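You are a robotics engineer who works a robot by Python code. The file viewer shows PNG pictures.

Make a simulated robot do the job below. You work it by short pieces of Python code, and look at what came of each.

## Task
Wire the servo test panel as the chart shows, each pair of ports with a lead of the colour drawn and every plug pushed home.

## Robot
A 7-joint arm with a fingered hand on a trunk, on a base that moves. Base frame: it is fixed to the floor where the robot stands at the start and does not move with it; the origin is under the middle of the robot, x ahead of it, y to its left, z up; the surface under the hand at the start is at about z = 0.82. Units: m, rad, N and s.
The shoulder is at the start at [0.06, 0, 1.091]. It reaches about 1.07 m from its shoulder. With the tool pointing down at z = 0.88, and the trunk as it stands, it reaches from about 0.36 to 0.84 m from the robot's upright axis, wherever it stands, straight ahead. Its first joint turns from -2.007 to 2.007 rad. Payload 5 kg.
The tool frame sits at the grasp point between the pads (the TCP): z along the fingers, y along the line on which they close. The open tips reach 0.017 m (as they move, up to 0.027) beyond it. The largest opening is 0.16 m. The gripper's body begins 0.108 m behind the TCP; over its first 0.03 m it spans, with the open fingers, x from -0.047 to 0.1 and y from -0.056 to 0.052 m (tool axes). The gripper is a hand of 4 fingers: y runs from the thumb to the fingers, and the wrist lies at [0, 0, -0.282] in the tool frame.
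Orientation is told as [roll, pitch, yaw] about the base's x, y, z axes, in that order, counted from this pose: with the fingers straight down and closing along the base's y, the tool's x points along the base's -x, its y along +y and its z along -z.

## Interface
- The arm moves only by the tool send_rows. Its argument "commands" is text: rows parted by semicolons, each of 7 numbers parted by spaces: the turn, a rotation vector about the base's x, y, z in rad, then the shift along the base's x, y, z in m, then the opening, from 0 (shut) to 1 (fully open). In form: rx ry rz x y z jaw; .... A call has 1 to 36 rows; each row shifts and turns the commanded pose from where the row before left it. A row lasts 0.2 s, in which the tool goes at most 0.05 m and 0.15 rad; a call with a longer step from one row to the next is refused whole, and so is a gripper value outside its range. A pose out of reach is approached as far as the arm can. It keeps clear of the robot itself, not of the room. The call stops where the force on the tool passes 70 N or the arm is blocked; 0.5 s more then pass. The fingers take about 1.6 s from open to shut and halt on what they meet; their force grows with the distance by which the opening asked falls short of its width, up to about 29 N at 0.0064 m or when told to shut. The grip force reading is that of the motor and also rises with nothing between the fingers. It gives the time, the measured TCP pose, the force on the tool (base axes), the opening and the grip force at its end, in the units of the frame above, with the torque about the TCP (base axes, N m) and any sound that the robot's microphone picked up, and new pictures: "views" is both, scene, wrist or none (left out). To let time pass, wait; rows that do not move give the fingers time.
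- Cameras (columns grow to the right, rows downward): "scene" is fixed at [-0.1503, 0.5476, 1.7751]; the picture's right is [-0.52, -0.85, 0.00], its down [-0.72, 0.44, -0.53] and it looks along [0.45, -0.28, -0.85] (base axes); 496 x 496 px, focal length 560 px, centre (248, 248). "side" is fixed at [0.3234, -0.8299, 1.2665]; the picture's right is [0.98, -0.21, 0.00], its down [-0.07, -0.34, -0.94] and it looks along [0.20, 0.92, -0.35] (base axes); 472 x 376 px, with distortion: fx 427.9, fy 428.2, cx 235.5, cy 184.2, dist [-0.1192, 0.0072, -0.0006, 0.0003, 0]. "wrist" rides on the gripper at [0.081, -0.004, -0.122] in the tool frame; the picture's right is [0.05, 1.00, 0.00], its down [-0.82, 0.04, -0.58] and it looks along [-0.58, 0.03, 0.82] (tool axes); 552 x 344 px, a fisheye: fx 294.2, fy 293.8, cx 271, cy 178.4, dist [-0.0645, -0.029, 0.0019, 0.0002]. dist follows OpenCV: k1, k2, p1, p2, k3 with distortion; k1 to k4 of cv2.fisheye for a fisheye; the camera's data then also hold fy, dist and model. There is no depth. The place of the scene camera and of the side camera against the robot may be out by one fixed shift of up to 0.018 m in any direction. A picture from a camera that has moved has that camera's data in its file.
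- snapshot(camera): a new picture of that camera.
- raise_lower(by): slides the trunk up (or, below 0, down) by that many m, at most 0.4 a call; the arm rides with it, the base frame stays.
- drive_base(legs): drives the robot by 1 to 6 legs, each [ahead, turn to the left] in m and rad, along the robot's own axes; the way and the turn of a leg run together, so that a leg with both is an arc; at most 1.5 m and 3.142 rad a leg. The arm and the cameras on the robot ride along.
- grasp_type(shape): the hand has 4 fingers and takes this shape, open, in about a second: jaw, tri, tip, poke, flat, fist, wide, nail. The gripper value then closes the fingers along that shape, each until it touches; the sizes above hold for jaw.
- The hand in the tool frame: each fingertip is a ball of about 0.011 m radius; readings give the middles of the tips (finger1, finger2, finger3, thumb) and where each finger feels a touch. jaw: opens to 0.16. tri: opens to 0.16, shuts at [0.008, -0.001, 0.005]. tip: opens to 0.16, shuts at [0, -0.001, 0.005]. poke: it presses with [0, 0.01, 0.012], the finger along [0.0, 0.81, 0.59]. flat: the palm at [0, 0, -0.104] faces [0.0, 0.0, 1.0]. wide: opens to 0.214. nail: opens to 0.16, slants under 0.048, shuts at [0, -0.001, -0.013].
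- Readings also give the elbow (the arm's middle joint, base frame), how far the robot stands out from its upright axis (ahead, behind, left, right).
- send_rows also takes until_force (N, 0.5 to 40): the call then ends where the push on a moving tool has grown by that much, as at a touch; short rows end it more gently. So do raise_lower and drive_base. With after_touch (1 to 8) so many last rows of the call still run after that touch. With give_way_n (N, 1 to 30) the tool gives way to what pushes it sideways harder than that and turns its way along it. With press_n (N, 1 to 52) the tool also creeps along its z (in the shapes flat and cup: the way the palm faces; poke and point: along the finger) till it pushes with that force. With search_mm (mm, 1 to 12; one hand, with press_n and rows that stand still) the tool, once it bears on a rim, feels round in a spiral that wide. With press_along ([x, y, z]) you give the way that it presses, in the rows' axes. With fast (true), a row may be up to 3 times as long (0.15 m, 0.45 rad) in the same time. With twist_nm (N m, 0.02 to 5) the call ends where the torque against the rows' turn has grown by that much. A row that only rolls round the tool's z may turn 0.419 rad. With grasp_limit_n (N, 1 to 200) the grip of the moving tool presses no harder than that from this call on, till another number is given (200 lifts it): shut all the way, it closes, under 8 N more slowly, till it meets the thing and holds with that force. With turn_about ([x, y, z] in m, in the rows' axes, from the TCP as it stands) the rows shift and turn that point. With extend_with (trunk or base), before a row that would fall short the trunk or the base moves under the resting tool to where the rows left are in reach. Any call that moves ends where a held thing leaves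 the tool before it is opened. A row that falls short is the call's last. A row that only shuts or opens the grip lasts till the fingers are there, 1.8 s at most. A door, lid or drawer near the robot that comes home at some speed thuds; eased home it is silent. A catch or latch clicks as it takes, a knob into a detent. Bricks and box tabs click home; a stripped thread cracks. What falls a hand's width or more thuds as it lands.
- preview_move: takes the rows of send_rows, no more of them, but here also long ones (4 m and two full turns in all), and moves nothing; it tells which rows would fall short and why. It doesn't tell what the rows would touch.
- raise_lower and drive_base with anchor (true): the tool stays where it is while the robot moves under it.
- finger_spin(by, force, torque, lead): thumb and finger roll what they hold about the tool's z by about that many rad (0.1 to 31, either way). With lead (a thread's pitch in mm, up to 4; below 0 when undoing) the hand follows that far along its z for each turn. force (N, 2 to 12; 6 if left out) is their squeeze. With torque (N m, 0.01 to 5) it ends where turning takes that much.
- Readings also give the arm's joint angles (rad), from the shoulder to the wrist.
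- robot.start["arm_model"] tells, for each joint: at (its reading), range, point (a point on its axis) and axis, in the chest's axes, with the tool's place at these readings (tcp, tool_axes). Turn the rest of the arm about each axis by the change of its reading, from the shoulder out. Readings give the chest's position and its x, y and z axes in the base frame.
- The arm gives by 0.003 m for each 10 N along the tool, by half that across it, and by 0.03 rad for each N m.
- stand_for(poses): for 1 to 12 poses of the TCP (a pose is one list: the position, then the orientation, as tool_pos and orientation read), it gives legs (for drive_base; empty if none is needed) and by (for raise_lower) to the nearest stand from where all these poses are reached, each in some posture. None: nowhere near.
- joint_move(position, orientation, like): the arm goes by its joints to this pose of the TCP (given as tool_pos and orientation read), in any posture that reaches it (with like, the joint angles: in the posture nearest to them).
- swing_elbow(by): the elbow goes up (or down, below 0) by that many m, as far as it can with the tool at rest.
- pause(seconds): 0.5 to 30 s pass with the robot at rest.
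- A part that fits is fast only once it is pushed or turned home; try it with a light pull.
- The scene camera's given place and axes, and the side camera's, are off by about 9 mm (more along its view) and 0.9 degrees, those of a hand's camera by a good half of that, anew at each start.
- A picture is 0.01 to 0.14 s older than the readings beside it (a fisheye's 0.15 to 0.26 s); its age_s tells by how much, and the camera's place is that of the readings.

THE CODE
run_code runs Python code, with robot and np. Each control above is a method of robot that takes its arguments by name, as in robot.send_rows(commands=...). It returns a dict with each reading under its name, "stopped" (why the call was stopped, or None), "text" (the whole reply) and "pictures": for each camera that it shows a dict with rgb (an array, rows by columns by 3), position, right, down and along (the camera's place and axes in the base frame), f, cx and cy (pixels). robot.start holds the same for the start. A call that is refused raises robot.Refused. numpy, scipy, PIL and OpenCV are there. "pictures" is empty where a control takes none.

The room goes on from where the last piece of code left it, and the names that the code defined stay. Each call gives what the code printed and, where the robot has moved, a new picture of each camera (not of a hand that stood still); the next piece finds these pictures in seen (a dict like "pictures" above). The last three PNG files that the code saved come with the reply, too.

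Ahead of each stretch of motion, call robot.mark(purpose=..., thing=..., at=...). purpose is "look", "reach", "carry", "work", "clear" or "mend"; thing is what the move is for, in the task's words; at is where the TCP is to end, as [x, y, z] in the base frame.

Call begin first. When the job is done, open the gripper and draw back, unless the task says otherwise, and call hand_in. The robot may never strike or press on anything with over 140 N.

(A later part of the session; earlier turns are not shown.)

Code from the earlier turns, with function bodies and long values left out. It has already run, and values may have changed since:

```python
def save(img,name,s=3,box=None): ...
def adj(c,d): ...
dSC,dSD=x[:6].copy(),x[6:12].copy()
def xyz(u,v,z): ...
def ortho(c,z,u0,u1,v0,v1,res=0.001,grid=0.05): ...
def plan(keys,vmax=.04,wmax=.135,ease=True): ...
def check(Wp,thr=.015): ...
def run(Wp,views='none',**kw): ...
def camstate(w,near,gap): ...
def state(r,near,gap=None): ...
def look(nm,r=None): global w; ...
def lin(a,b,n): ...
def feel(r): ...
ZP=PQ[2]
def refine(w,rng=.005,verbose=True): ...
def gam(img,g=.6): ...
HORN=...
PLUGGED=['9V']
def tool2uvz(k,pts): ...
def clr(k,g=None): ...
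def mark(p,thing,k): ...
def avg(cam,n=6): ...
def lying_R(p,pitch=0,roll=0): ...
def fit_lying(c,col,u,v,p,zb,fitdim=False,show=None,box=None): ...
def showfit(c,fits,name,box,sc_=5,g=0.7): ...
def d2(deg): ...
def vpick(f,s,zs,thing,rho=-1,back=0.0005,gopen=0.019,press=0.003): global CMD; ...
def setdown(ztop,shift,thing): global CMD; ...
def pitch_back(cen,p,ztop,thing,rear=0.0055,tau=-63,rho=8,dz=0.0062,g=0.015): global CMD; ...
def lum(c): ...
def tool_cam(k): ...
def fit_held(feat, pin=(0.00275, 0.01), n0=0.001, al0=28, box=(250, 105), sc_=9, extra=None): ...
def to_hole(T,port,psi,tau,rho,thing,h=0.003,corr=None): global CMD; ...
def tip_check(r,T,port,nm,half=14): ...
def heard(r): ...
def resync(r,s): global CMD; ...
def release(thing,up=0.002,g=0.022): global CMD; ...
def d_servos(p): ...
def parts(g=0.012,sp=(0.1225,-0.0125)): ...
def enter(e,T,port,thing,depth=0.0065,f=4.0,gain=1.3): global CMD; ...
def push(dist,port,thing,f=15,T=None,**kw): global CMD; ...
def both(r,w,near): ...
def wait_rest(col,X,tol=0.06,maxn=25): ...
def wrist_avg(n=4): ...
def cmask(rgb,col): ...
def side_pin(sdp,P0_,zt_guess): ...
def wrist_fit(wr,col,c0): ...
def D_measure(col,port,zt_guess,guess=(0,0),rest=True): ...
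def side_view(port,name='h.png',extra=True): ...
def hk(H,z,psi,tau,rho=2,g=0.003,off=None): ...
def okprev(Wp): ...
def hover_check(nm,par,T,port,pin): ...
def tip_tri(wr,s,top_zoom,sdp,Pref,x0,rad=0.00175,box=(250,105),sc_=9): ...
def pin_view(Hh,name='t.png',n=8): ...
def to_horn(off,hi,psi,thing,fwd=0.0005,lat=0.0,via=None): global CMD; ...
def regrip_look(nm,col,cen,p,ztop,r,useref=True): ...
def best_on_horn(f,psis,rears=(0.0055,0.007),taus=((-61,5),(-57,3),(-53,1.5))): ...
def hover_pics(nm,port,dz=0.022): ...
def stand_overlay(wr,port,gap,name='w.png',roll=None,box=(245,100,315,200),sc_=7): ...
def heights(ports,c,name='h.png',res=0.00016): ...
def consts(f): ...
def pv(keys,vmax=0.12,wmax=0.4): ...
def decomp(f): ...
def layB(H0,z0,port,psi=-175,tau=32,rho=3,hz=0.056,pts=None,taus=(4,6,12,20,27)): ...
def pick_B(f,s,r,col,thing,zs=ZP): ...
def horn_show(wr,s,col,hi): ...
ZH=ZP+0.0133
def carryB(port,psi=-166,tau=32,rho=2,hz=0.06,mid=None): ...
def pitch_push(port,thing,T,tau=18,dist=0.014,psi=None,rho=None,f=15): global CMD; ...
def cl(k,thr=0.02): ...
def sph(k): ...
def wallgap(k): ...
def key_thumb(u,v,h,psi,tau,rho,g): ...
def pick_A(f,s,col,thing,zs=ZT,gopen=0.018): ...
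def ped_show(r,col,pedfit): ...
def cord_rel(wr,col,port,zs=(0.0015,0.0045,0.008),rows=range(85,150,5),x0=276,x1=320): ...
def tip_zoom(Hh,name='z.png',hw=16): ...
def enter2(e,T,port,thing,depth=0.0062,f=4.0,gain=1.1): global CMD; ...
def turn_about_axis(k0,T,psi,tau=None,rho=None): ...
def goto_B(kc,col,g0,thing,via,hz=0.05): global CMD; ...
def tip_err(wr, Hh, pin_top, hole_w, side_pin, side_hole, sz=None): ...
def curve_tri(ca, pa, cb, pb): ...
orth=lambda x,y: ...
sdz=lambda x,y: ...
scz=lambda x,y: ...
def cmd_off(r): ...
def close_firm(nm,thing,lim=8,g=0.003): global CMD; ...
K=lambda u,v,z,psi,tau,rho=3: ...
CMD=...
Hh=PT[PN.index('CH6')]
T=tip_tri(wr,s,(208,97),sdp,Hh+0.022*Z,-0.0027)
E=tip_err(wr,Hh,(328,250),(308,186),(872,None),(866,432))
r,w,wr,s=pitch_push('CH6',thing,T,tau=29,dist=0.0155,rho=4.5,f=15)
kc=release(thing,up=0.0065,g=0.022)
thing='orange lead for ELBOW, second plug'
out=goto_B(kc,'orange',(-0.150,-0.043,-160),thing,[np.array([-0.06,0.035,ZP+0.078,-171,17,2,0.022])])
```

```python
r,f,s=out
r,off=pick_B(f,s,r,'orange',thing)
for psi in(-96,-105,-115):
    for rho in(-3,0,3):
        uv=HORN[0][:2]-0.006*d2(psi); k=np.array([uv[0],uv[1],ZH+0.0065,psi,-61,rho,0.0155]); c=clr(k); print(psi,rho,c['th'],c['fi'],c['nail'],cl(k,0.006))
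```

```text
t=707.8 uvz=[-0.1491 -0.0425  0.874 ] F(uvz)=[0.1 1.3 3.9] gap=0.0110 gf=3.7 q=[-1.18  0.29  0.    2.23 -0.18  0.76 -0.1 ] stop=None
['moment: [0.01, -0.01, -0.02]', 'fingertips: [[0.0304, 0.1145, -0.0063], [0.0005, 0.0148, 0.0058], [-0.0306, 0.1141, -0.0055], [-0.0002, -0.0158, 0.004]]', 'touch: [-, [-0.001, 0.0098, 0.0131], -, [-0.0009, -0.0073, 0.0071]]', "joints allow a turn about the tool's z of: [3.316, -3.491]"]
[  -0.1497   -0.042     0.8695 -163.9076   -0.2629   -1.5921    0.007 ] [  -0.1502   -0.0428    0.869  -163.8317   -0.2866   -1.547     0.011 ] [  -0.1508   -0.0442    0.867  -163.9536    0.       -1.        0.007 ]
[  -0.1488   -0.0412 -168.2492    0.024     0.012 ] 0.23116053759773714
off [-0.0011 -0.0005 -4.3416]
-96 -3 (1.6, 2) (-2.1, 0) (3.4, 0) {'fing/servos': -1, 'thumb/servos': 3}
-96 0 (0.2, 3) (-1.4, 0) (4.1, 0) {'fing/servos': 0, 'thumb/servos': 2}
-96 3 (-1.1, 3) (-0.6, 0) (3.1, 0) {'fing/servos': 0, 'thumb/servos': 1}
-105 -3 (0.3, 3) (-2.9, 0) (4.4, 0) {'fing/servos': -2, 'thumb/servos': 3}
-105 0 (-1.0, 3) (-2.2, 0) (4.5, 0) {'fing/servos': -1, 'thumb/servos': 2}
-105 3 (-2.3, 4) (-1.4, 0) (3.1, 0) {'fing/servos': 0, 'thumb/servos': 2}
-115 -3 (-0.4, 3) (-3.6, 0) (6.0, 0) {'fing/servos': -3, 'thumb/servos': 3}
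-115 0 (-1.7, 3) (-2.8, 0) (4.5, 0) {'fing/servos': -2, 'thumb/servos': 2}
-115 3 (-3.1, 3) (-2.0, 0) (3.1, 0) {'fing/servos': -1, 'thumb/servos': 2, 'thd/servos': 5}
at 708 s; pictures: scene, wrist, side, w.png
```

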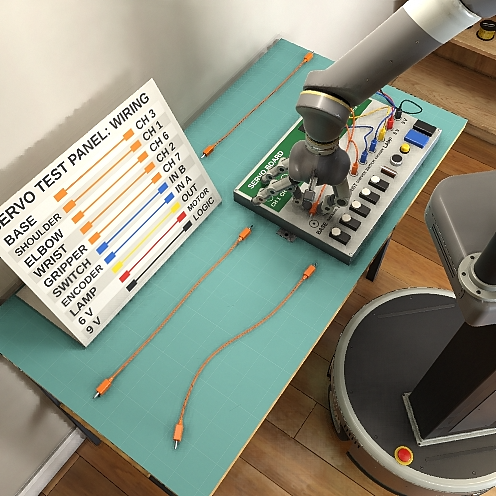

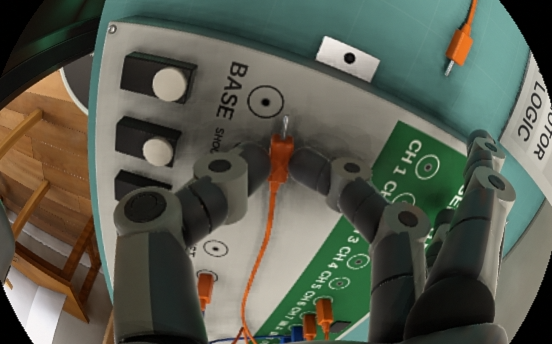

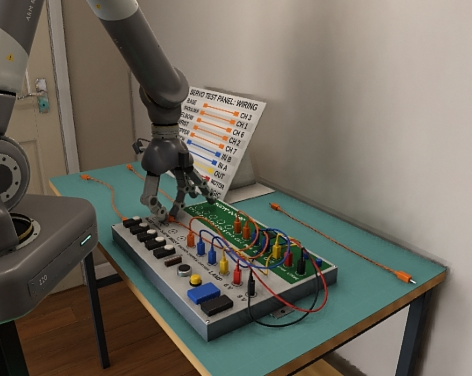

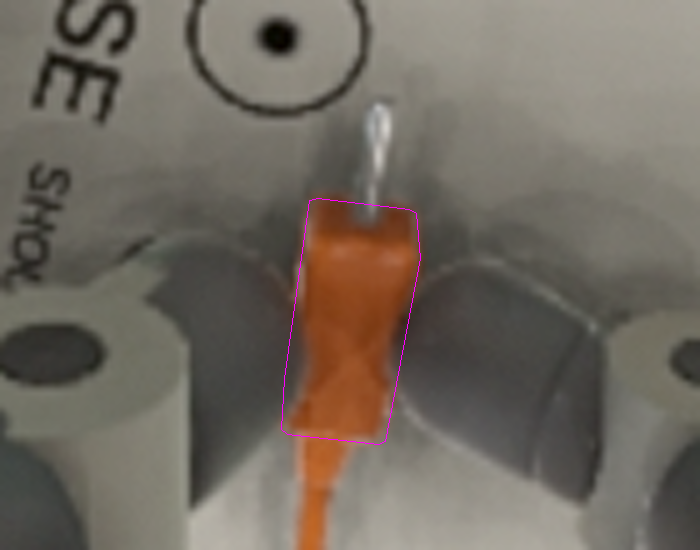

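```python
r,wr,s,cen=to_horn(off,0,-96,thing,fwd=0.005,lat=0.0)
fc=horn_show(wr,s,'orange',0); print(s,CMD)
```

```text
t=710.3 uvz=[-0.1677 -0.0751  0.8906] F(uvz)=[-0.3  0.3 -1.2] gap=0.0085 gf=0.1 q=[-1.13  0.21  0.15  2.28 -0.28  0.78 -0.9 ] stop=stopped in row 11: the held thing left the tool; the commanded pose is now the measured one
['moment: [-0.01, 0.01, 0.04]', 'fingertips: [[0.0295, 0.1225, -0.0124], [0.0001, 0.0142, 0.0059], [-0.0302, 0.1226, -0.0128], [-0.0002, -0.0158, 0.004]]', "joints allow a turn about the tool's z of: [4.189, -2.618]"]
rings ['CH1', 'CH2', 'CH3', 'CH4', 'GRIPPER', 'SWITCH'] d [-2.6 -0.4  3.5 -4.2 -0.6 14.3] rms 0.11
plug [  -0.179    -0.0877 -162.8198] rms 0.33 rel horn mm [-2.9 21.5] bottom above horn 5.5
[  -0.1704   -0.078     0.8888 -108.3872   -0.325    -1.7584    0.007 ] [ -0.1765  -0.1161   0.8875 -96.       0.      -1.       0.007 ]
at 710 s; pictures: scene, wrist, side, w.png
```

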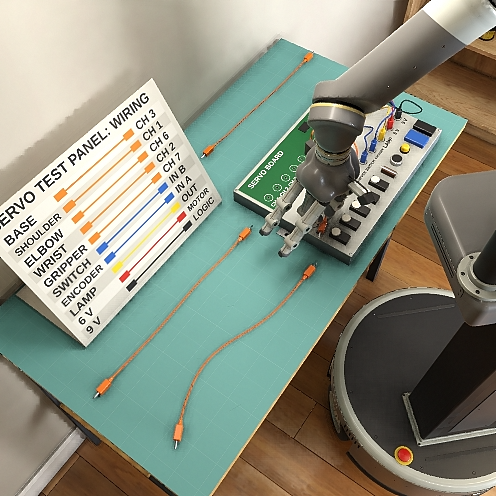

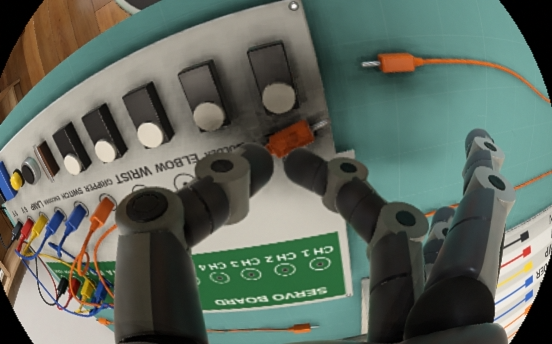

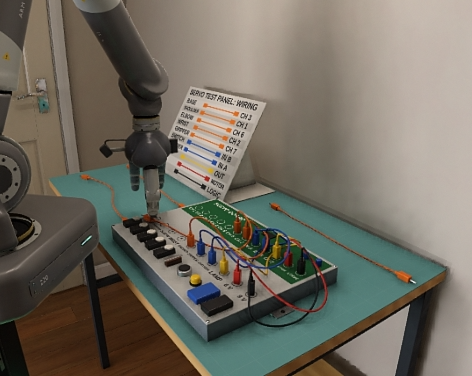

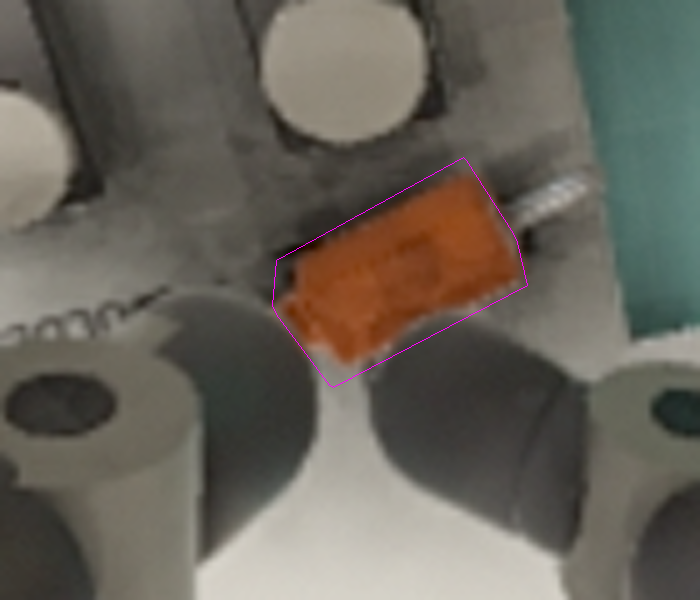

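```python
st=state(r,-108); CMD=st.copy(); CMD[6]=0.007; d=cmd_off(r); print(st,d); CMD[:3]+=d
w=look('slip'); wr,ob=refine(w); s=camstate(wr,CMD[3],CMD[6])
f,er=fit_lying(wr,'orange',-0.18,-0.082,-170,ZP); print(f,er,s)
f0,er=fit_lying(w,'orange',-0.18,-0.082,-170,ZP); print(f0,er,camstate(w,CMD[3],CMD[6]))
showfit(wr,[[xyz(f[0],f[1],ZP+0.006),lying_R(f[2])]],'w.png',(150,40,350,205),4)
save(ortho(wr,ZP+0.004,-0.24,-0.02,-0.15,0.02,0.00025,grid=0.02),'o.png',1)
sdp=adj(avg('side',6),dSD); save(gam(sdp['rgb'],0.8),'d.png',6,(105,170,300,290))
```

```text
[  -0.1682   -0.0762    0.8856 -109.2842   -0.3439   -1.6043    0.0085] [-0.0003 -0.0001  0.0008]
rings ['CH1', 'CH2', 'CH3', 'CH4', 'GRIPPER', 'SWITCH'] d [-2.6 -0.4  3.5 -4.2 -0.6 14.3] rms 0.11
[  -0.1782   -0.0787 -164.6393    0.024     0.012 ] 0.1441870909173709 [  -0.1704   -0.078     0.8888 -108.3872   -0.325    -1.7584    0.007 ]
[  -0.1773   -0.0779 -165.4064    0.024     0.012 ] 0.16703095779788685 [  -0.1691   -0.0756    0.8853 -109.2043   -0.3433   -1.5148    0.007 ]
at 710 s; pictures: scene, wrist, side, w.png, o.png, d.png
```

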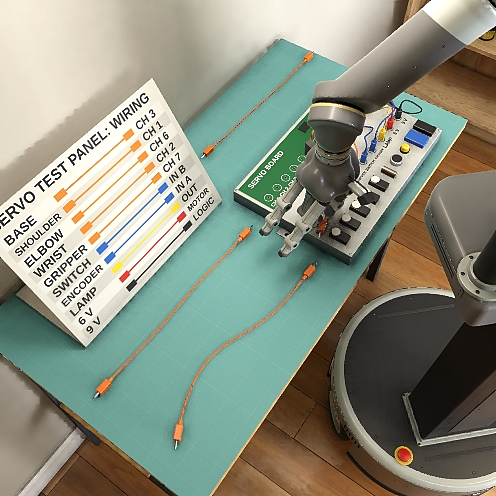

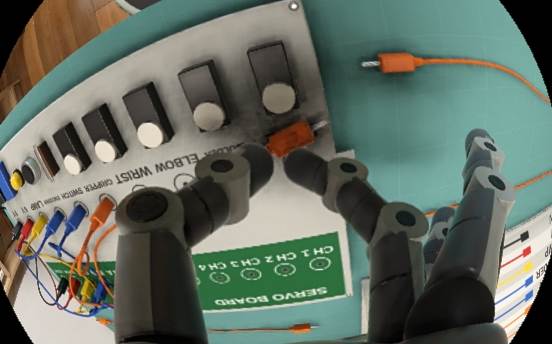

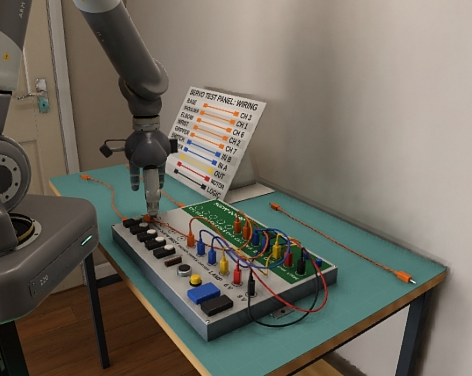

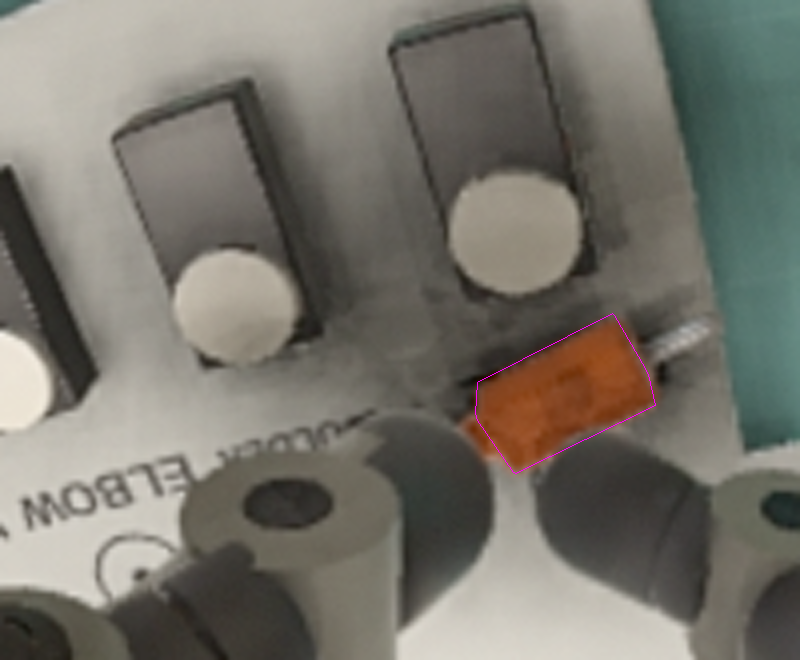

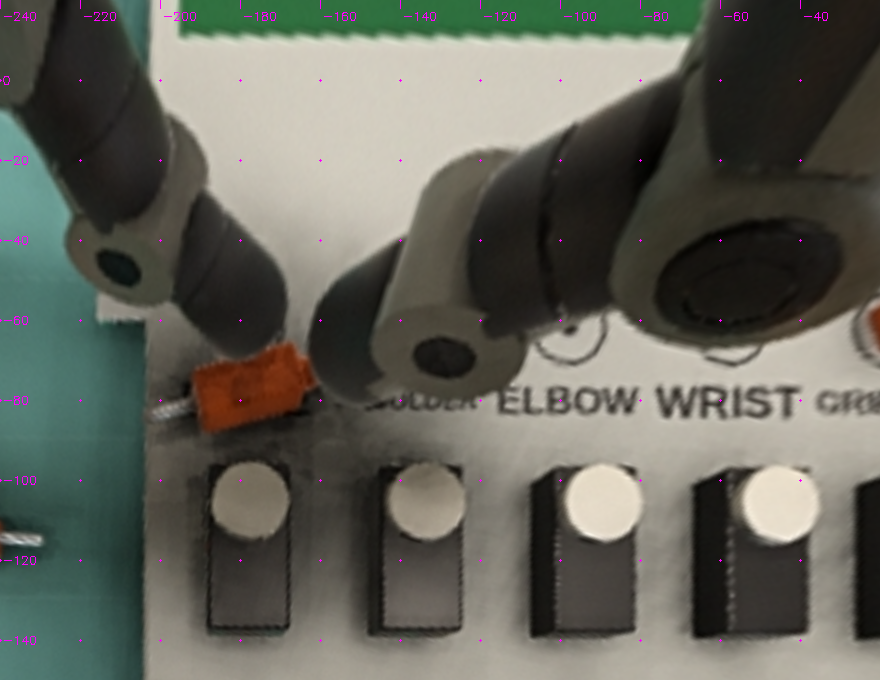

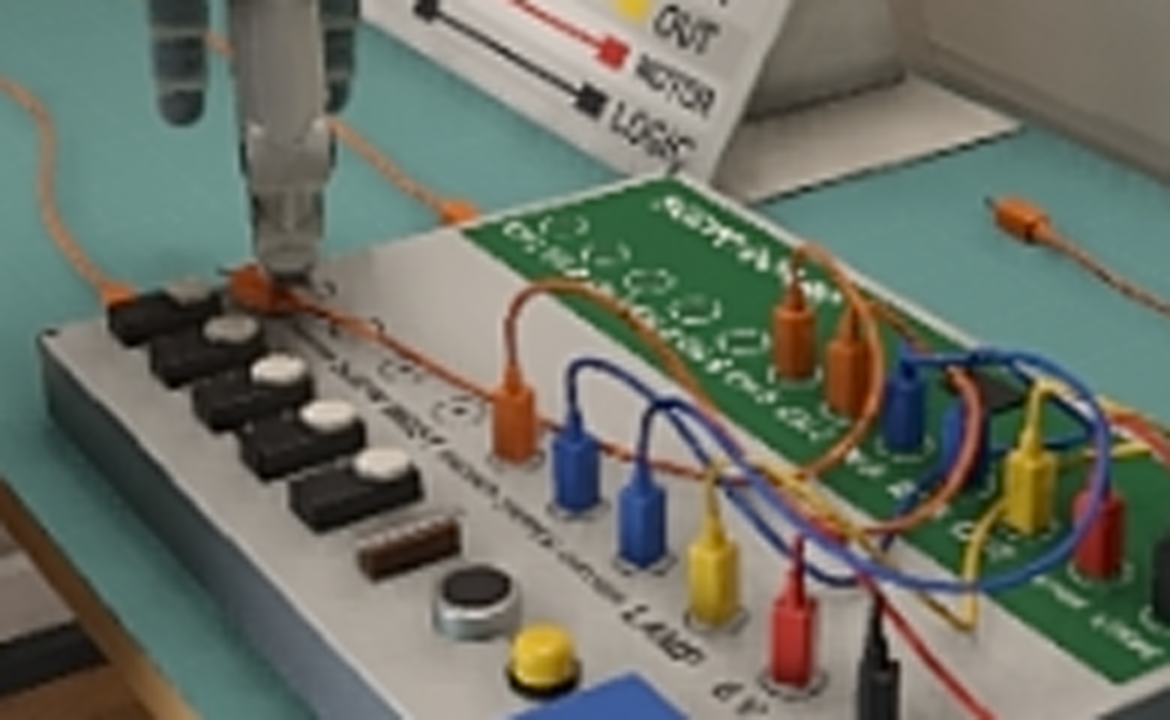

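```python
g=0.020; K=lambda u,v,h,psi,tau=0,rho=-1:np.array([u,v,ZP+h,psi,tau,rho,g])
k0=CMD.copy(); k1=CMD.copy(); k1[2]+=0.004; k1[6]=g; k1[3]-=4
kA=K(-0.178,-0.0655,0.033,-171); kB=K(-0.178,-0.0655,0.020,-171)
print(clr(kB),np.round(tool2uvz(kB,parts(g)['nail'][0])-[0,0,ZP],4))
Wp=[k0]+list(plan([k1,(k1+kA)/2+np.array([0,0,0.003,0,0,0,0]),kA],vmax=0.02,wmax=0.14))
if okprev(Wp+[kB]):
    mark('mend',thing,kB)
    r=run(Wp+[kA]); CMD=kA.copy()
    w=look('m1'); wr,ob=refine(w); s=camstate(wr,CMD[3],CMD[6]); f,er=fit_lying(wr,'orange',-0.178,-0.0785,-165,ZP); print(s,state(r,CMD[3]),f,er)
    print(np.round(tool2uvz(s,parts(g)['nail'][0])-[0,0,ZP],4)); feel(r)
    showfit(wr,[[xyz(f[0],f[1],ZP+0.006),lying_R(f[2])]],'w.png',(170,60,350,205),5)
```

```text
{'th': (4.6, 1), 'fi': (9.2, 0), 'nail': (2.3, 1), 'sp': (24.4, 0)} [[-0.1638 -0.0931  0.0065]
 [-0.1806 -0.0957  0.0065]]
every row is in reach
t=713.0 uvz=[-0.1765 -0.0644  0.8945] F(uvz)=[0.4 0.7 0.2] gap=0.0209 gf=0.0 q=[-1.25  0.22  0.02  2.25 -0.21  0.8   0.12] stop=None
rings ['CH1', 'CH5', 'CH6', 'BASE', 'SHOULDER', 'ELBOW', 'WRIST', 'GRIPPER'] d [-0.3 -1.5  0.6 -0.8 -0.9 -1.8] rms 0.12
[  -0.1776   -0.0652    0.89   -171.1618    0.1125   -0.9358    0.02  ] [  -0.1777   -0.0644    0.8895 -171.0596    0.0573   -0.974     0.0209] [  -0.1771   -0.0793 -163.6719    0.024     0.012 ] 0.31136247960492236
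[[-0.1635 -0.0928  0.02  ]
 [-0.1803 -0.0954  0.02  ]]
['moment: [-0.03, -0.01, 0.0]', 'fingertips: [[0.03, 0.1247, -0.0155], [0.0001, 0.0212, 0.0056], [-0.0298, 0.1237, -0.0146], [-0.0003, -0.023, 0.0038]]', "joints allow a turn about the tool's z of: [3.142, -3.84]"]
at 713 s; pictures: scene, wrist, side, w.png
```

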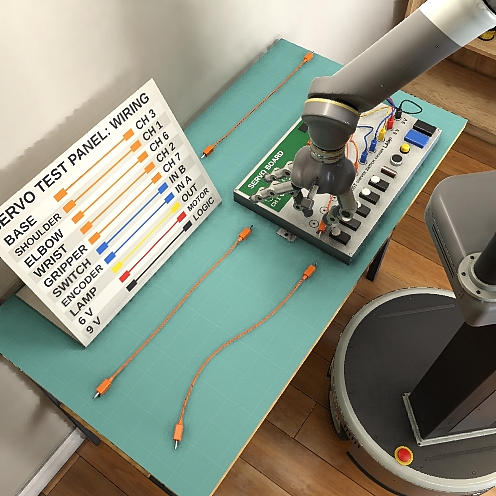

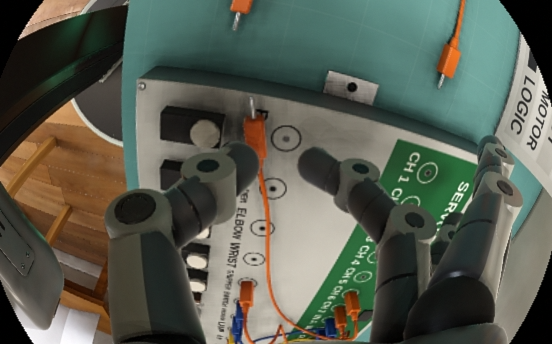

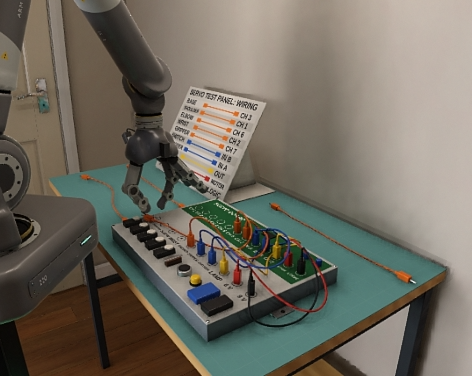

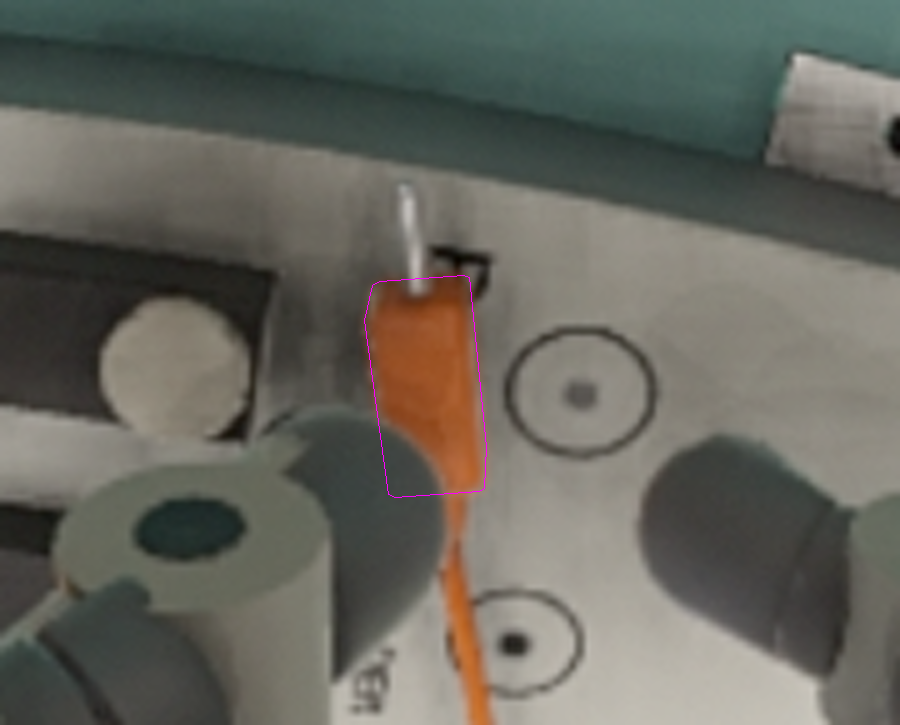

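```python
kB=K(-0.1785,-0.0640,0.0195,-171)
mark('mend',thing,kB)
r=run(list(lin(CMD,kB,4))+[kB],until_force=4); feel(r)
if not r['stopped']:
    CMD=kB.copy()
    kC=K(-0.178,-0.040,0.0195,-168); kD=K(-0.176,-0.012,0.0195,-162); kE=K(-0.171,-0.026,0.034,-162)
    Wp=list(plan([kB,kC,kD],vmax=0.008,wmax=0.1))+list(plan([kD,K(-0.1755,-0.0145,0.028,-162),kE],vmax=0.01))[1:]
    mark('mend',thing,kE)
    r=run(Wp+[kE],views='wrist'); CMD=kE.copy(); feel(r)
    w=look('m2',r); wr,ob=refine(w); s=camstate(wr,CMD[3],CMD[6]); f,er=fit_lying(wr,'orange',-0.172,-0.034,-163,ZP); print(s,state(r,CMD[3]),f,er)
    showfit(wr,[[xyz(f[0],f[1],ZP+0.006),lying_R(f[2])]],'w.png',(170,60,350,205),5)
```

```text
t=714.6 uvz=[-0.1772 -0.0649  0.8824] F(uvz)=[0.1 0.3 3.1] gap=0.0203 gf=0.0 q=[-1.24  0.25  0.03  2.25 -0.2   0.76  0.12] stop=stopped in row 5: the force on the tool changed by as much as was asked; the commanded pose now lies on the row's line, as far along as the tool got
['moment: [0.0, 0.1, -0.01]', 'fingertips: [[0.03, 0.1247, -0.0155], [0.0001, 0.0212, 0.0056], [-0.0298, 0.1237, -0.0146], [-0.0009, -0.0216, 0.004]]', 'touch: [-, -, -, [0.0005, -0.0198, 0.0147]]', "joints allow a turn about the tool's z of: [3.142, -3.84]"]
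at 715 s; pictures: scene, wrist, side
```

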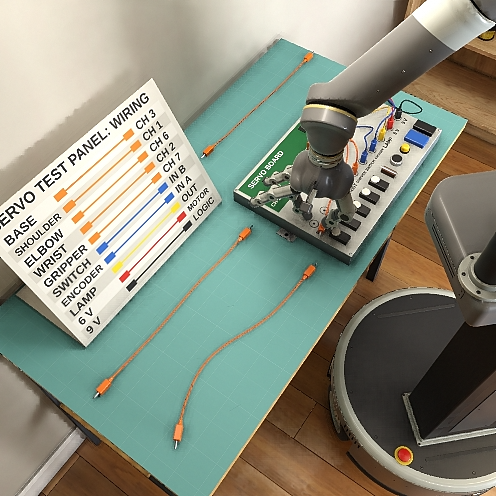

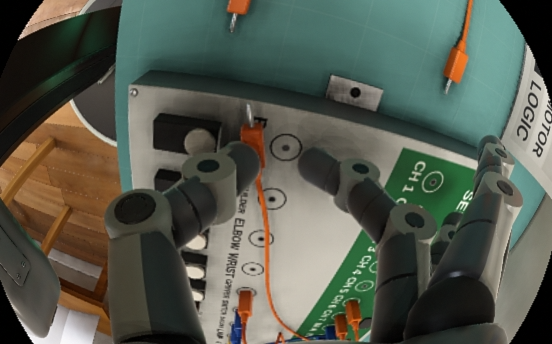

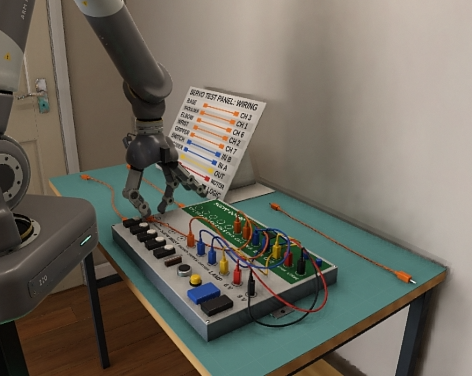

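```python
CMD=kB.copy(); d=cmd_off(r); print(d); CMD[2]+=d[2]
h=CMD[2]-ZP+0.0006
kB2=CMD.copy(); kC=K(-0.178,-0.045,h,-168); kD=K(-0.176,-0.018,h,-162); kE=K(-0.171,-0.030,0.034,-162)
Wp=list(plan([kB2,kC,kD],vmax=0.008,wmax=0.1))+list(plan([kD,K(-0.176,-0.019,0.029,-162),kE],vmax=0.01))[1:]
mark('mend',thing,kE)
r=run(Wp+[kE],views='wrist'); CMD=kE.copy(); feel(r)
w=look('m2',r); wr,ob=refine(w); s=camstate(wr,CMD[3],CMD[6]); f,er=fit_lying(wr,'orange',-0.172,-0.036,-163,ZP); print(s,state(r,CMD[3]),f,er)
showfit(wr,[[xyz(f[0],f[1],ZP+0.006),lying_R(f[2])]],'w.png',(170,60,350,205),5)
```

```text
[-0.0002 -0.001   0.001 ]
t=717.5 uvz=[-0.1718 -0.0302  0.8957] F(uvz)=[ 0.1  0.1 -0.2] gap=0.0204 gf=0.2 q=[-1.17  0.28  0.05  2.16 -0.23  0.84 -0.09] stop=None
['moment: [0.02, 0.02, 0.04]', 'fingertips: [[0.03, 0.1247, -0.0155], [0.0001, 0.0212, 0.0056], [-0.0298, 0.1237, -0.0146], [-0.0003, -0.0226, 0.0042]]', "joints allow a turn about the tool's z of: [3.316, -3.491]"]
rings ['CH1', 'CH3', 'CH4', 'CH5', 'CH6', 'BASE'] d [-0.4 -1.9  1.1 -0.8 -2.6 -0.8] rms 0.10
[  -0.17     -0.0302    0.892  -162.1791   -0.0077   -0.895     0.02  ] [  -0.173    -0.0304    0.8907 -162.1778    0.       -1.0313    0.0204] [  -0.1751   -0.0344 -181.8806    0.024     0.012 ] 0.14446591220935054
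at 718 s; pictures: scene, wrist, side, w.png
```

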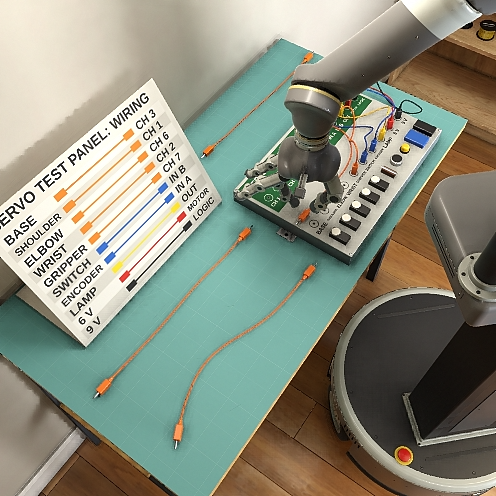

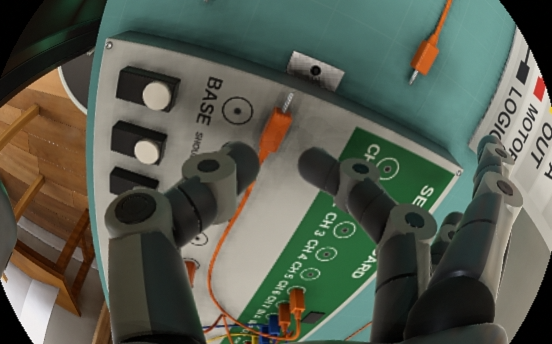

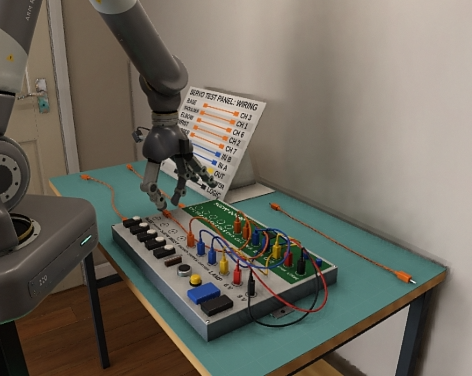

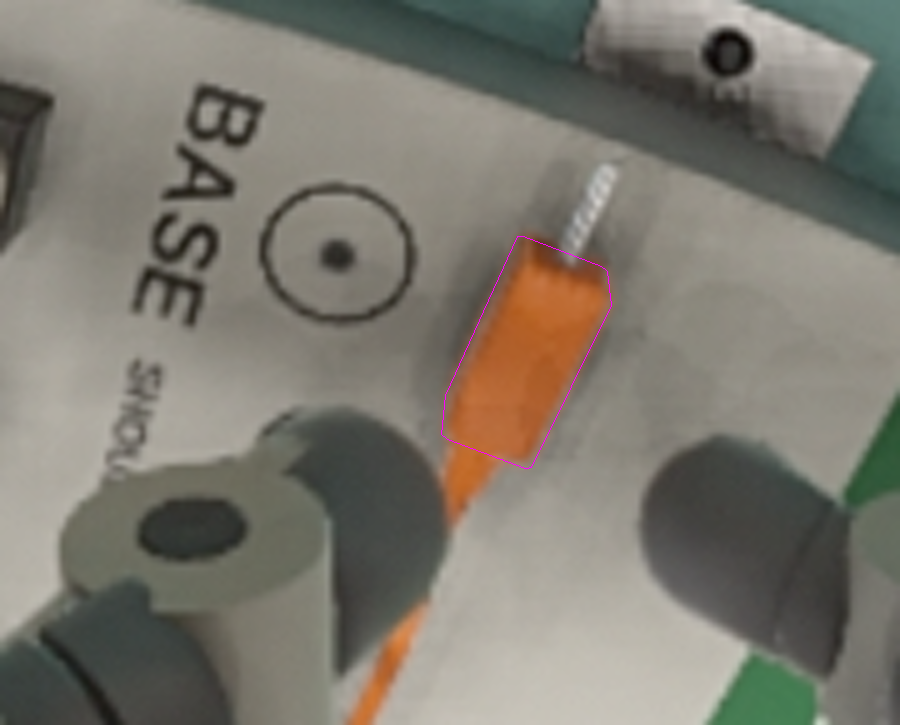

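```python
sm=s.copy(); sm[:2]=CMD[:2]+0.5*(s[:2]-CMD[:2])
r=vpick(f,sm,ZP,thing,rho=-2.2,back=0.0005,press=0.0045,gopen=0.020)
w=look('g',r); s=camstate(w,CMD[3],CMD[6]); print(s,state(r,CMD[3]),CMD)
fg,er=fit_lying(w,'orange',s[0],s[1],f[2],s[2]-0.0130); print(fg,er)
off=np.array([(fg[:2]-s[:2])@d2(s[3]),(fg[:2]-s[:2])@d2(s[3]+90),(fg[2]-s[3]+180)%360-180]); print('off',off)
showfit(w,[[xyz(fg[0],fg[1],s[2]-0.013+0.006),lying_R(fg[2])]],'w.png',(210,95,350,205),5)
```

```text
t=720.2 uvz=[-0.1741 -0.0344  0.8746] F(uvz)=[1.1 0.4 7.7] gap=0.0125 gf=4.4 q=[-1.22  0.33  0.    2.17 -0.19  0.79  0.24] stop=None
['moment: [0.02, 0.01, 0.0]', 'fingertips: [[0.0302, 0.122, -0.0121], [-0.0004, 0.0163, 0.0051], [-0.03, 0.1213, -0.0112], [0.0004, -0.016, 0.0035]]', 'touch: [-, [0.0014, 0.0097, 0.0119], -, [0.0008, -0.0132, 0.0141]]', "joints allow a turn about the tool's z of: [2.967, -3.84]"]
[  -0.1753   -0.0338    0.8685 -181.9817    0.1979   -1.9843    0.007 ] [  -0.1753   -0.0344    0.8696 -181.8895    0.0573   -1.9481    0.0125] [  -0.1751   -0.0343    0.8657 -181.8806    0.       -2.2       0.007 ]
[  -0.1762   -0.0328 -187.0672    0.024     0.012 ] 0.17259820292127845
off [ 0.0009 -0.001  -5.0854]
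at 720 s; pictures: scene, wrist, side, w.png
```

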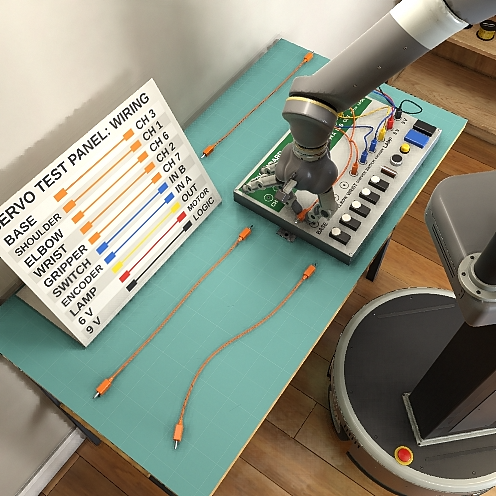

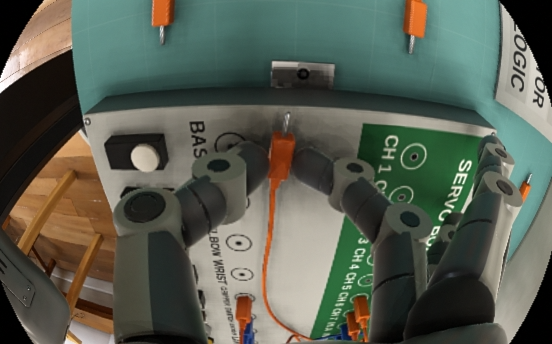

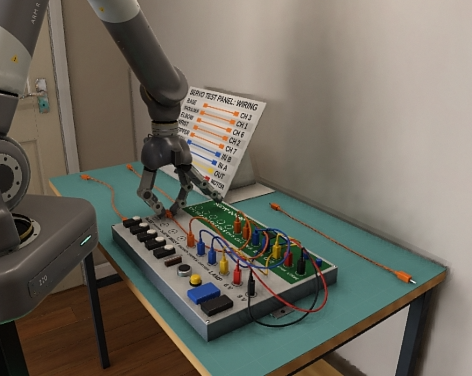

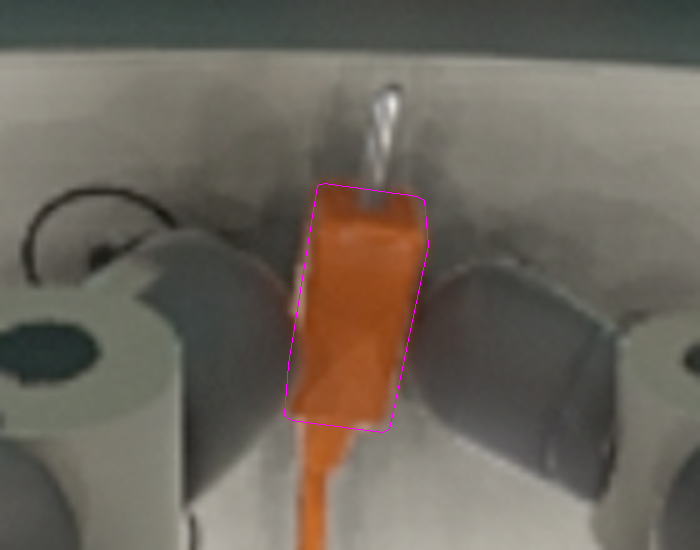

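```python
k=CMD.copy(); k[2]+=0.0022
mark('reach',thing,k)
r=run([CMD,k,k,k,k],grasp_limit_n=5,views='wrist'); CMD=k.copy(); feel(r)
w=look('g',r); s=camstate(w,CMD[3],CMD[6]); print(s,state(r,CMD[3]),CMD)
fg,er=fit_lying(w,'orange',s[0],s[1],f[2],ZP); print(fg,er)
off=np.array([(fg[:2]-s[:2])@d2(s[3]),(fg[:2]-s[:2])@d2(s[3]+90),(fg[2]-s[3]+180)%360-180]); print('off',off)
showfit(w,[[xyz(fg[0],fg[1],ZP+0.006),lying_R(fg[2])]],'w.png',(210,95,350,205),5)
```

```text
t=721.5 uvz=[-0.1741 -0.035   0.8749] F(uvz)=[-0.3  0.9  2.5] gap=0.0107 gf=5.1 q=[-1.22  0.33  0.    2.17 -0.18  0.8   0.24] stop=None
['moment: [0.02, -0.01, -0.02]', 'fingertips: [[0.03, 0.1009, 0.0014], [0.0012, 0.0153, 0.0053], [-0.0298, 0.1014, 0.0016], [0.0004, -0.016, 0.0035]]', 'touch: [-, [0.0007, 0.0085, 0.0096], -, [-0.0004, -0.0063, 0.0069]]', "joints allow a turn about the tool's z of: [2.967, -3.84]"]
[  -0.1756   -0.0336    0.871  -182.1078    0.1746   -2.198     0.007 ] [  -0.1753   -0.0349    0.8699 -181.9516    0.172    -2.2345    0.0107] [  -0.1751   -0.0343    0.8679 -181.8806    0.       -2.2       0.007 ]
[  -0.1756   -0.0325 -185.3297    0.024     0.012 ] 0.20615345258614035
off [ 0.0001 -0.0011 -3.2219]
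at 722 s; pictures: scene, wrist, side, w.png
```

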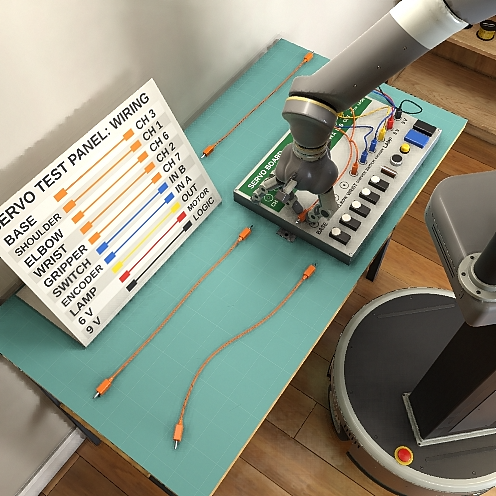

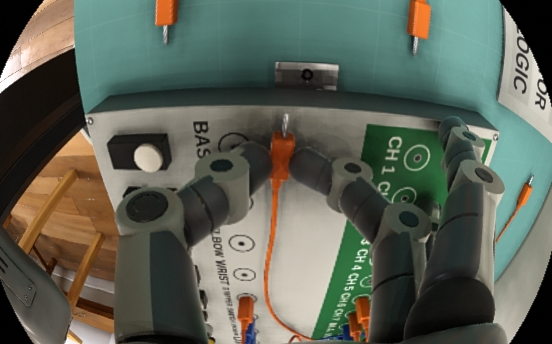

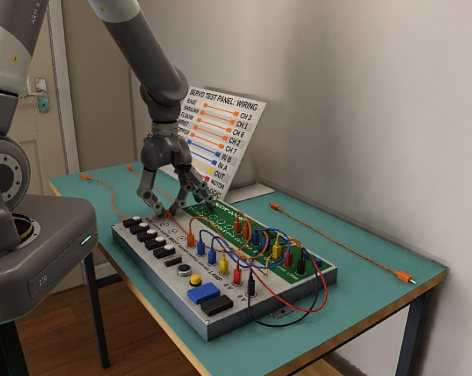

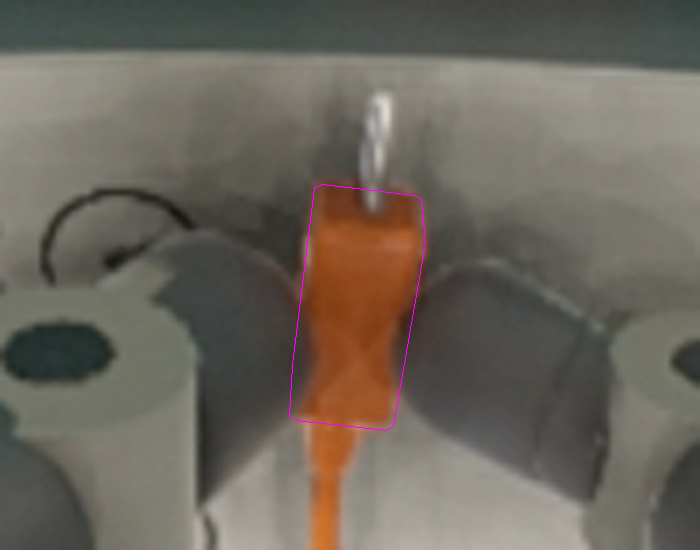

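```python
g=CMD[6]; K=lambda u,v,h,psi,tau=0,rho=-2:np.array([u,v,ZP+h,psi,tau,rho,g])
psi=-99; cen=HORN[1][:2]+0.002*d2(psi)+0.0005*d2(psi+90); uv=cen-off[0]*d2(psi)-off[1]*d2(psi+90)
k1=CMD.copy(); k1[2]+=0.009
k3=K(uv[0],uv[1],0.0133+0.0137+0.0035,psi,0,-1.5)
ks=[CMD.copy(),k1,K(-0.162,-0.060,0.0285,-166),K(-0.144,-0.095,0.0305,-135),k3]
Wp=plan(ks,vmax=0.012,wmax=0.12)
if okprev(Wp):
    mark('carry',thing,k3)
    r=run(list(Wp)+[k3,k3],views='wrist'); CMD=k3.copy(); feel(r)
    w=look('horn',r); wr,ob=refine(w); s=camstate(wr,CMD[3],CMD[6]); fc=horn_show(wr,s,'orange',1); print(s,CMD)
```

```text
every row is in reach
t=725.0 uvz=[-0.1343 -0.1131  0.8923] F(uvz)=[ 0.2  0.4 -0.3] gap=0.0106 gf=5.0 q=[-1.03  0.1   0.22  2.43 -0.27  0.73 -1.08] stop=None
['moment: [-0.05, -0.02, 0.02]', 'fingertips: [[0.0301, 0.1008, 0.0023], [0.0005, 0.0154, 0.0058], [-0.0297, 0.1, 0.0018], [0.0004, -0.016, 0.0035]]', 'touch: [-, [0.0006, 0.0072, 0.0062], -, [-0.0009, -0.0045, 0.0057]]', "joints allow a turn about the tool's z of: [4.189, -1.92]"]
rings ['CH1', 'CH2', 'CH3', 'CH4', 'CH5', 'SHOULDER', 'SWITCH', 'ENCODER', 'LAMP'] d [ 1.6 -0.9  1.4  2.   0.5 -2.7] rms 0.08
plug [  -0.1351   -0.1135 -102.8777] rms 0.23 rel horn mm [ 0.2 -3.9] bottom above horn 5.3
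[ -0.1338  -0.1122   0.8886 -99.379    0.0282  -1.5899   0.007 ] [ -0.134   -0.1117   0.887  -99.       0.      -1.5      0.007 ]
at 725 s; pictures: scene, wrist, side, w.png
```

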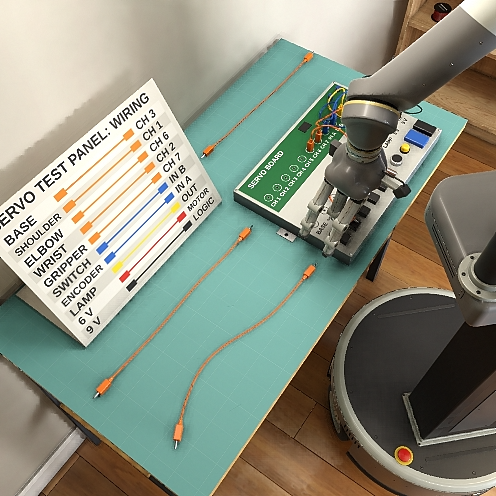

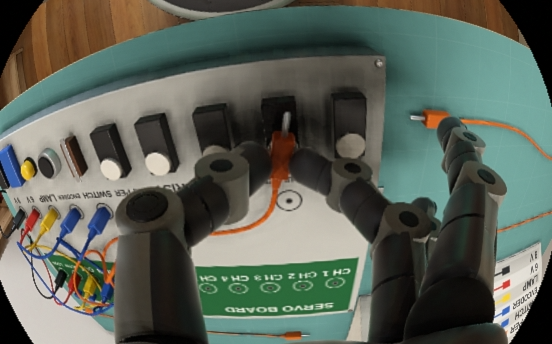

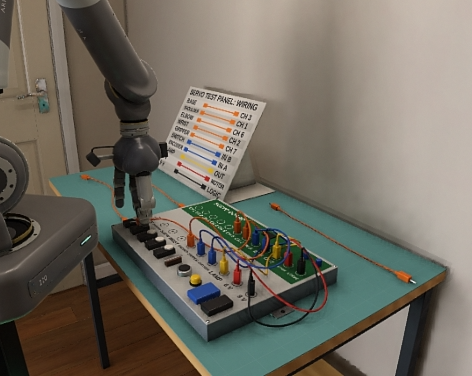

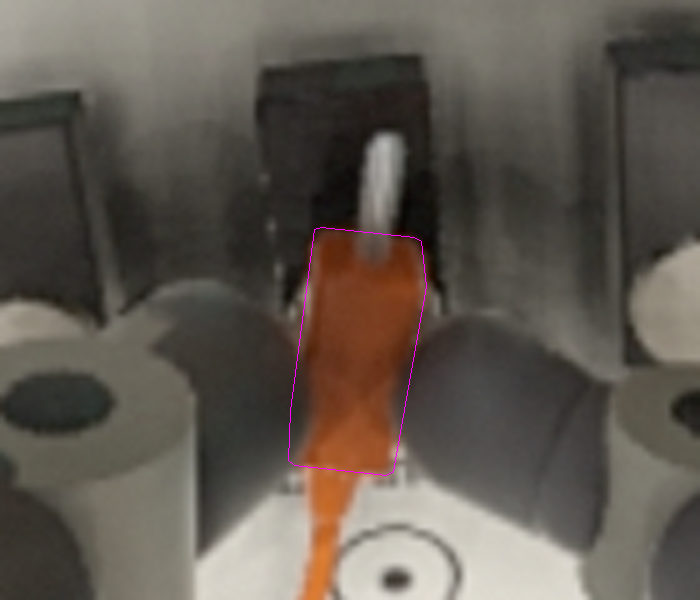

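```python
r=setdown(ZH,np.array([0.0008,0.001]),thing)
cen=fc[:2]+np.array([-0.0008,0.002])
r=pitch_back(cen,-101,ZH,thing,rear=0.0062,tau=-60,rho=3,dz=0.0066,g=0.015)
fr=regrip_look('rg','orange',cen,-108,ZH,r); print(fr[1],CMD,(fr[0][:2]-HORN[1][:2])*1000)
```

```text
t=725.9 uvz=[-0.1332 -0.1119  0.8891] F(uvz)=[ 0.3 -0.1  4.2] gap=0.0106 gf=4.7 q=[-1.03  0.12  0.22  2.43 -0.27  0.72 -1.08] stop=None
['moment: [0.0, 0.01, 0.0]', 'fingertips: [[0.0301, 0.1008, 0.0023], [0.0003, 0.015, 0.005], [-0.0297, 0.1, 0.0018], [0.0004, -0.016, 0.0035]]', 'touch: [-, [0.0015, 0.007, 0.0062], -, [-0.0011, -0.0054, 0.0053]]', "joints allow a turn about the tool's z of: [4.189, -1.92]"]
t=728.6 uvz=[-0.1344 -0.1024  0.8788] F(uvz)=[0.6 0.6 0.7] gap=0.0144 gf=0.2 q=[-0.78  0.83  0.22  1.74 -0.39  1.9  -1.92] stop=None
['moment: [0.0, 0.01, 0.03]', 'fingertips: [[0.0301, 0.1008, 0.0023], [-0.0001, 0.0182, 0.0058], [-0.0297, 0.1, 0.0018], [0.0001, -0.0183, 0.0039]]', 'touch: [-, -, -, [-0.0033, -0.0164, 0.0074]]', "joints allow a turn about the tool's z of: [6.283, -1.745]"]
rings ['BASE', 'SHOULDER', 'ELBOW', 'GRIPPER'] d [ 1.5 -0.3 -1.4 -0.6 -0.9 -1.9] rms 0.04
plug [  -0.1375   -0.1106 -110.2182] rms 0.16 from rear 5.6 left -1.0 above axis 1.6 relyaw -9.2
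[  -0.1344   -0.1049    0.8775 -101.0664  -59.6328    2.605     0.015 ] [  -0.1348   -0.1058    0.8764 -101.      -60.        3.        0.015 ] [-2.2628 -1.0038]
at 729 s; pictures: scene, wrist, side, w.png
```

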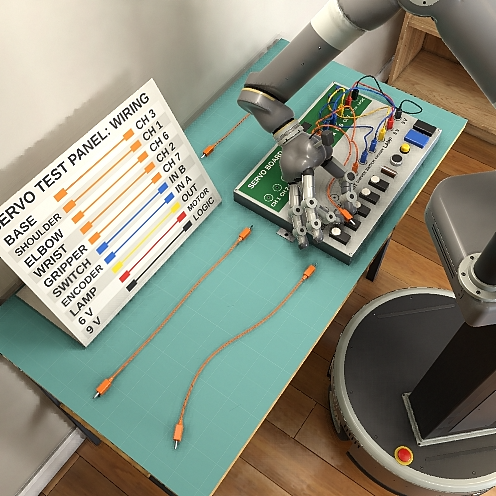

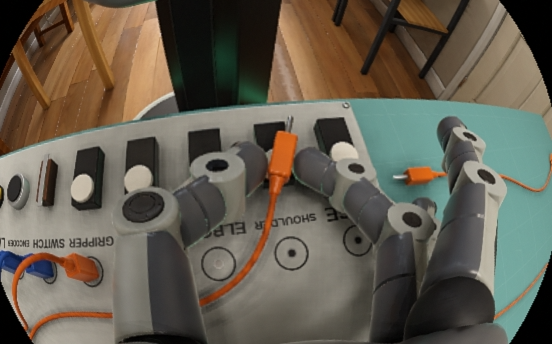

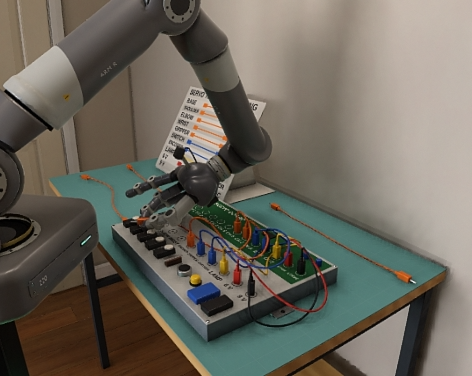

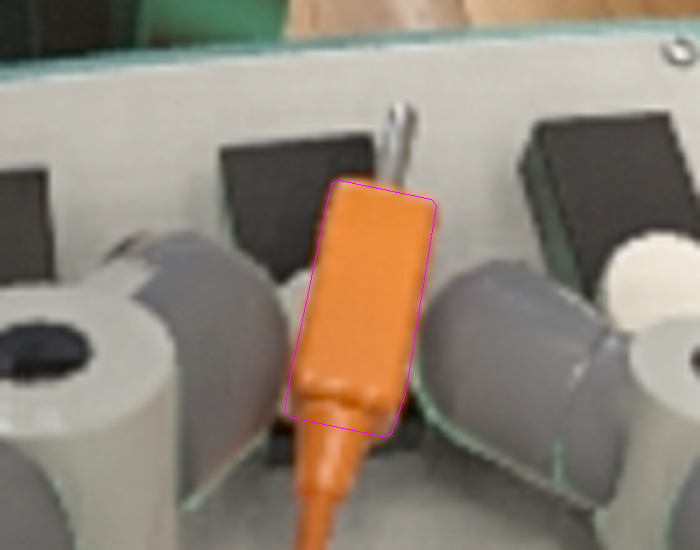

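```python
r,w=close_firm('cf',thing)
if r['grasp_force']>6:
    ks=carryB('ELBOW',psi=-142,tau=30,rho=3,hz=0.054,mid=[(-0.125,-0.085,0.095,-112,-32),(-0.10,-0.055,0.145,-128,0),(-0.088,-0.05,0.12,-138,20)])
    Wp=plan(ks,vmax=0.022,wmax=0.13); check(Wp)
    if okprev(Wp):
        mark('carry',thing,ks[-1])
        r=run(list(Wp)+[ks[-1]]*2,views='wrist'); CMD=ks[-1].copy(); feel(r)
        w,wr,s,sdp=hover_pics('hvEL','ELBOW')
```

```text
t=729.7 uvz=[-0.1342 -0.1024  0.8789] F(uvz)=[0.7 0.6 1.5] gap=0.0126 gf=2.9 q=[-0.78  0.83  0.22  1.74 -0.39  1.9  -1.92] stop=None
['moment: [0.02, 0.01, 0.01]', 'fingertips: [[0.0302, 0.1133, -0.0062], [0.0002, 0.0163, 0.0049], [-0.0304, 0.1118, -0.0045], [0.0003, -0.017, 0.003]]', 'touch: [-, [-0.002, 0.008, 0.0089], -, [-0.002, -0.0072, 0.0067]]', "joints allow a turn about the tool's z of: [6.283, -1.745]"]
at 730 s; pictures: scene, wrist, side, w2.png
```

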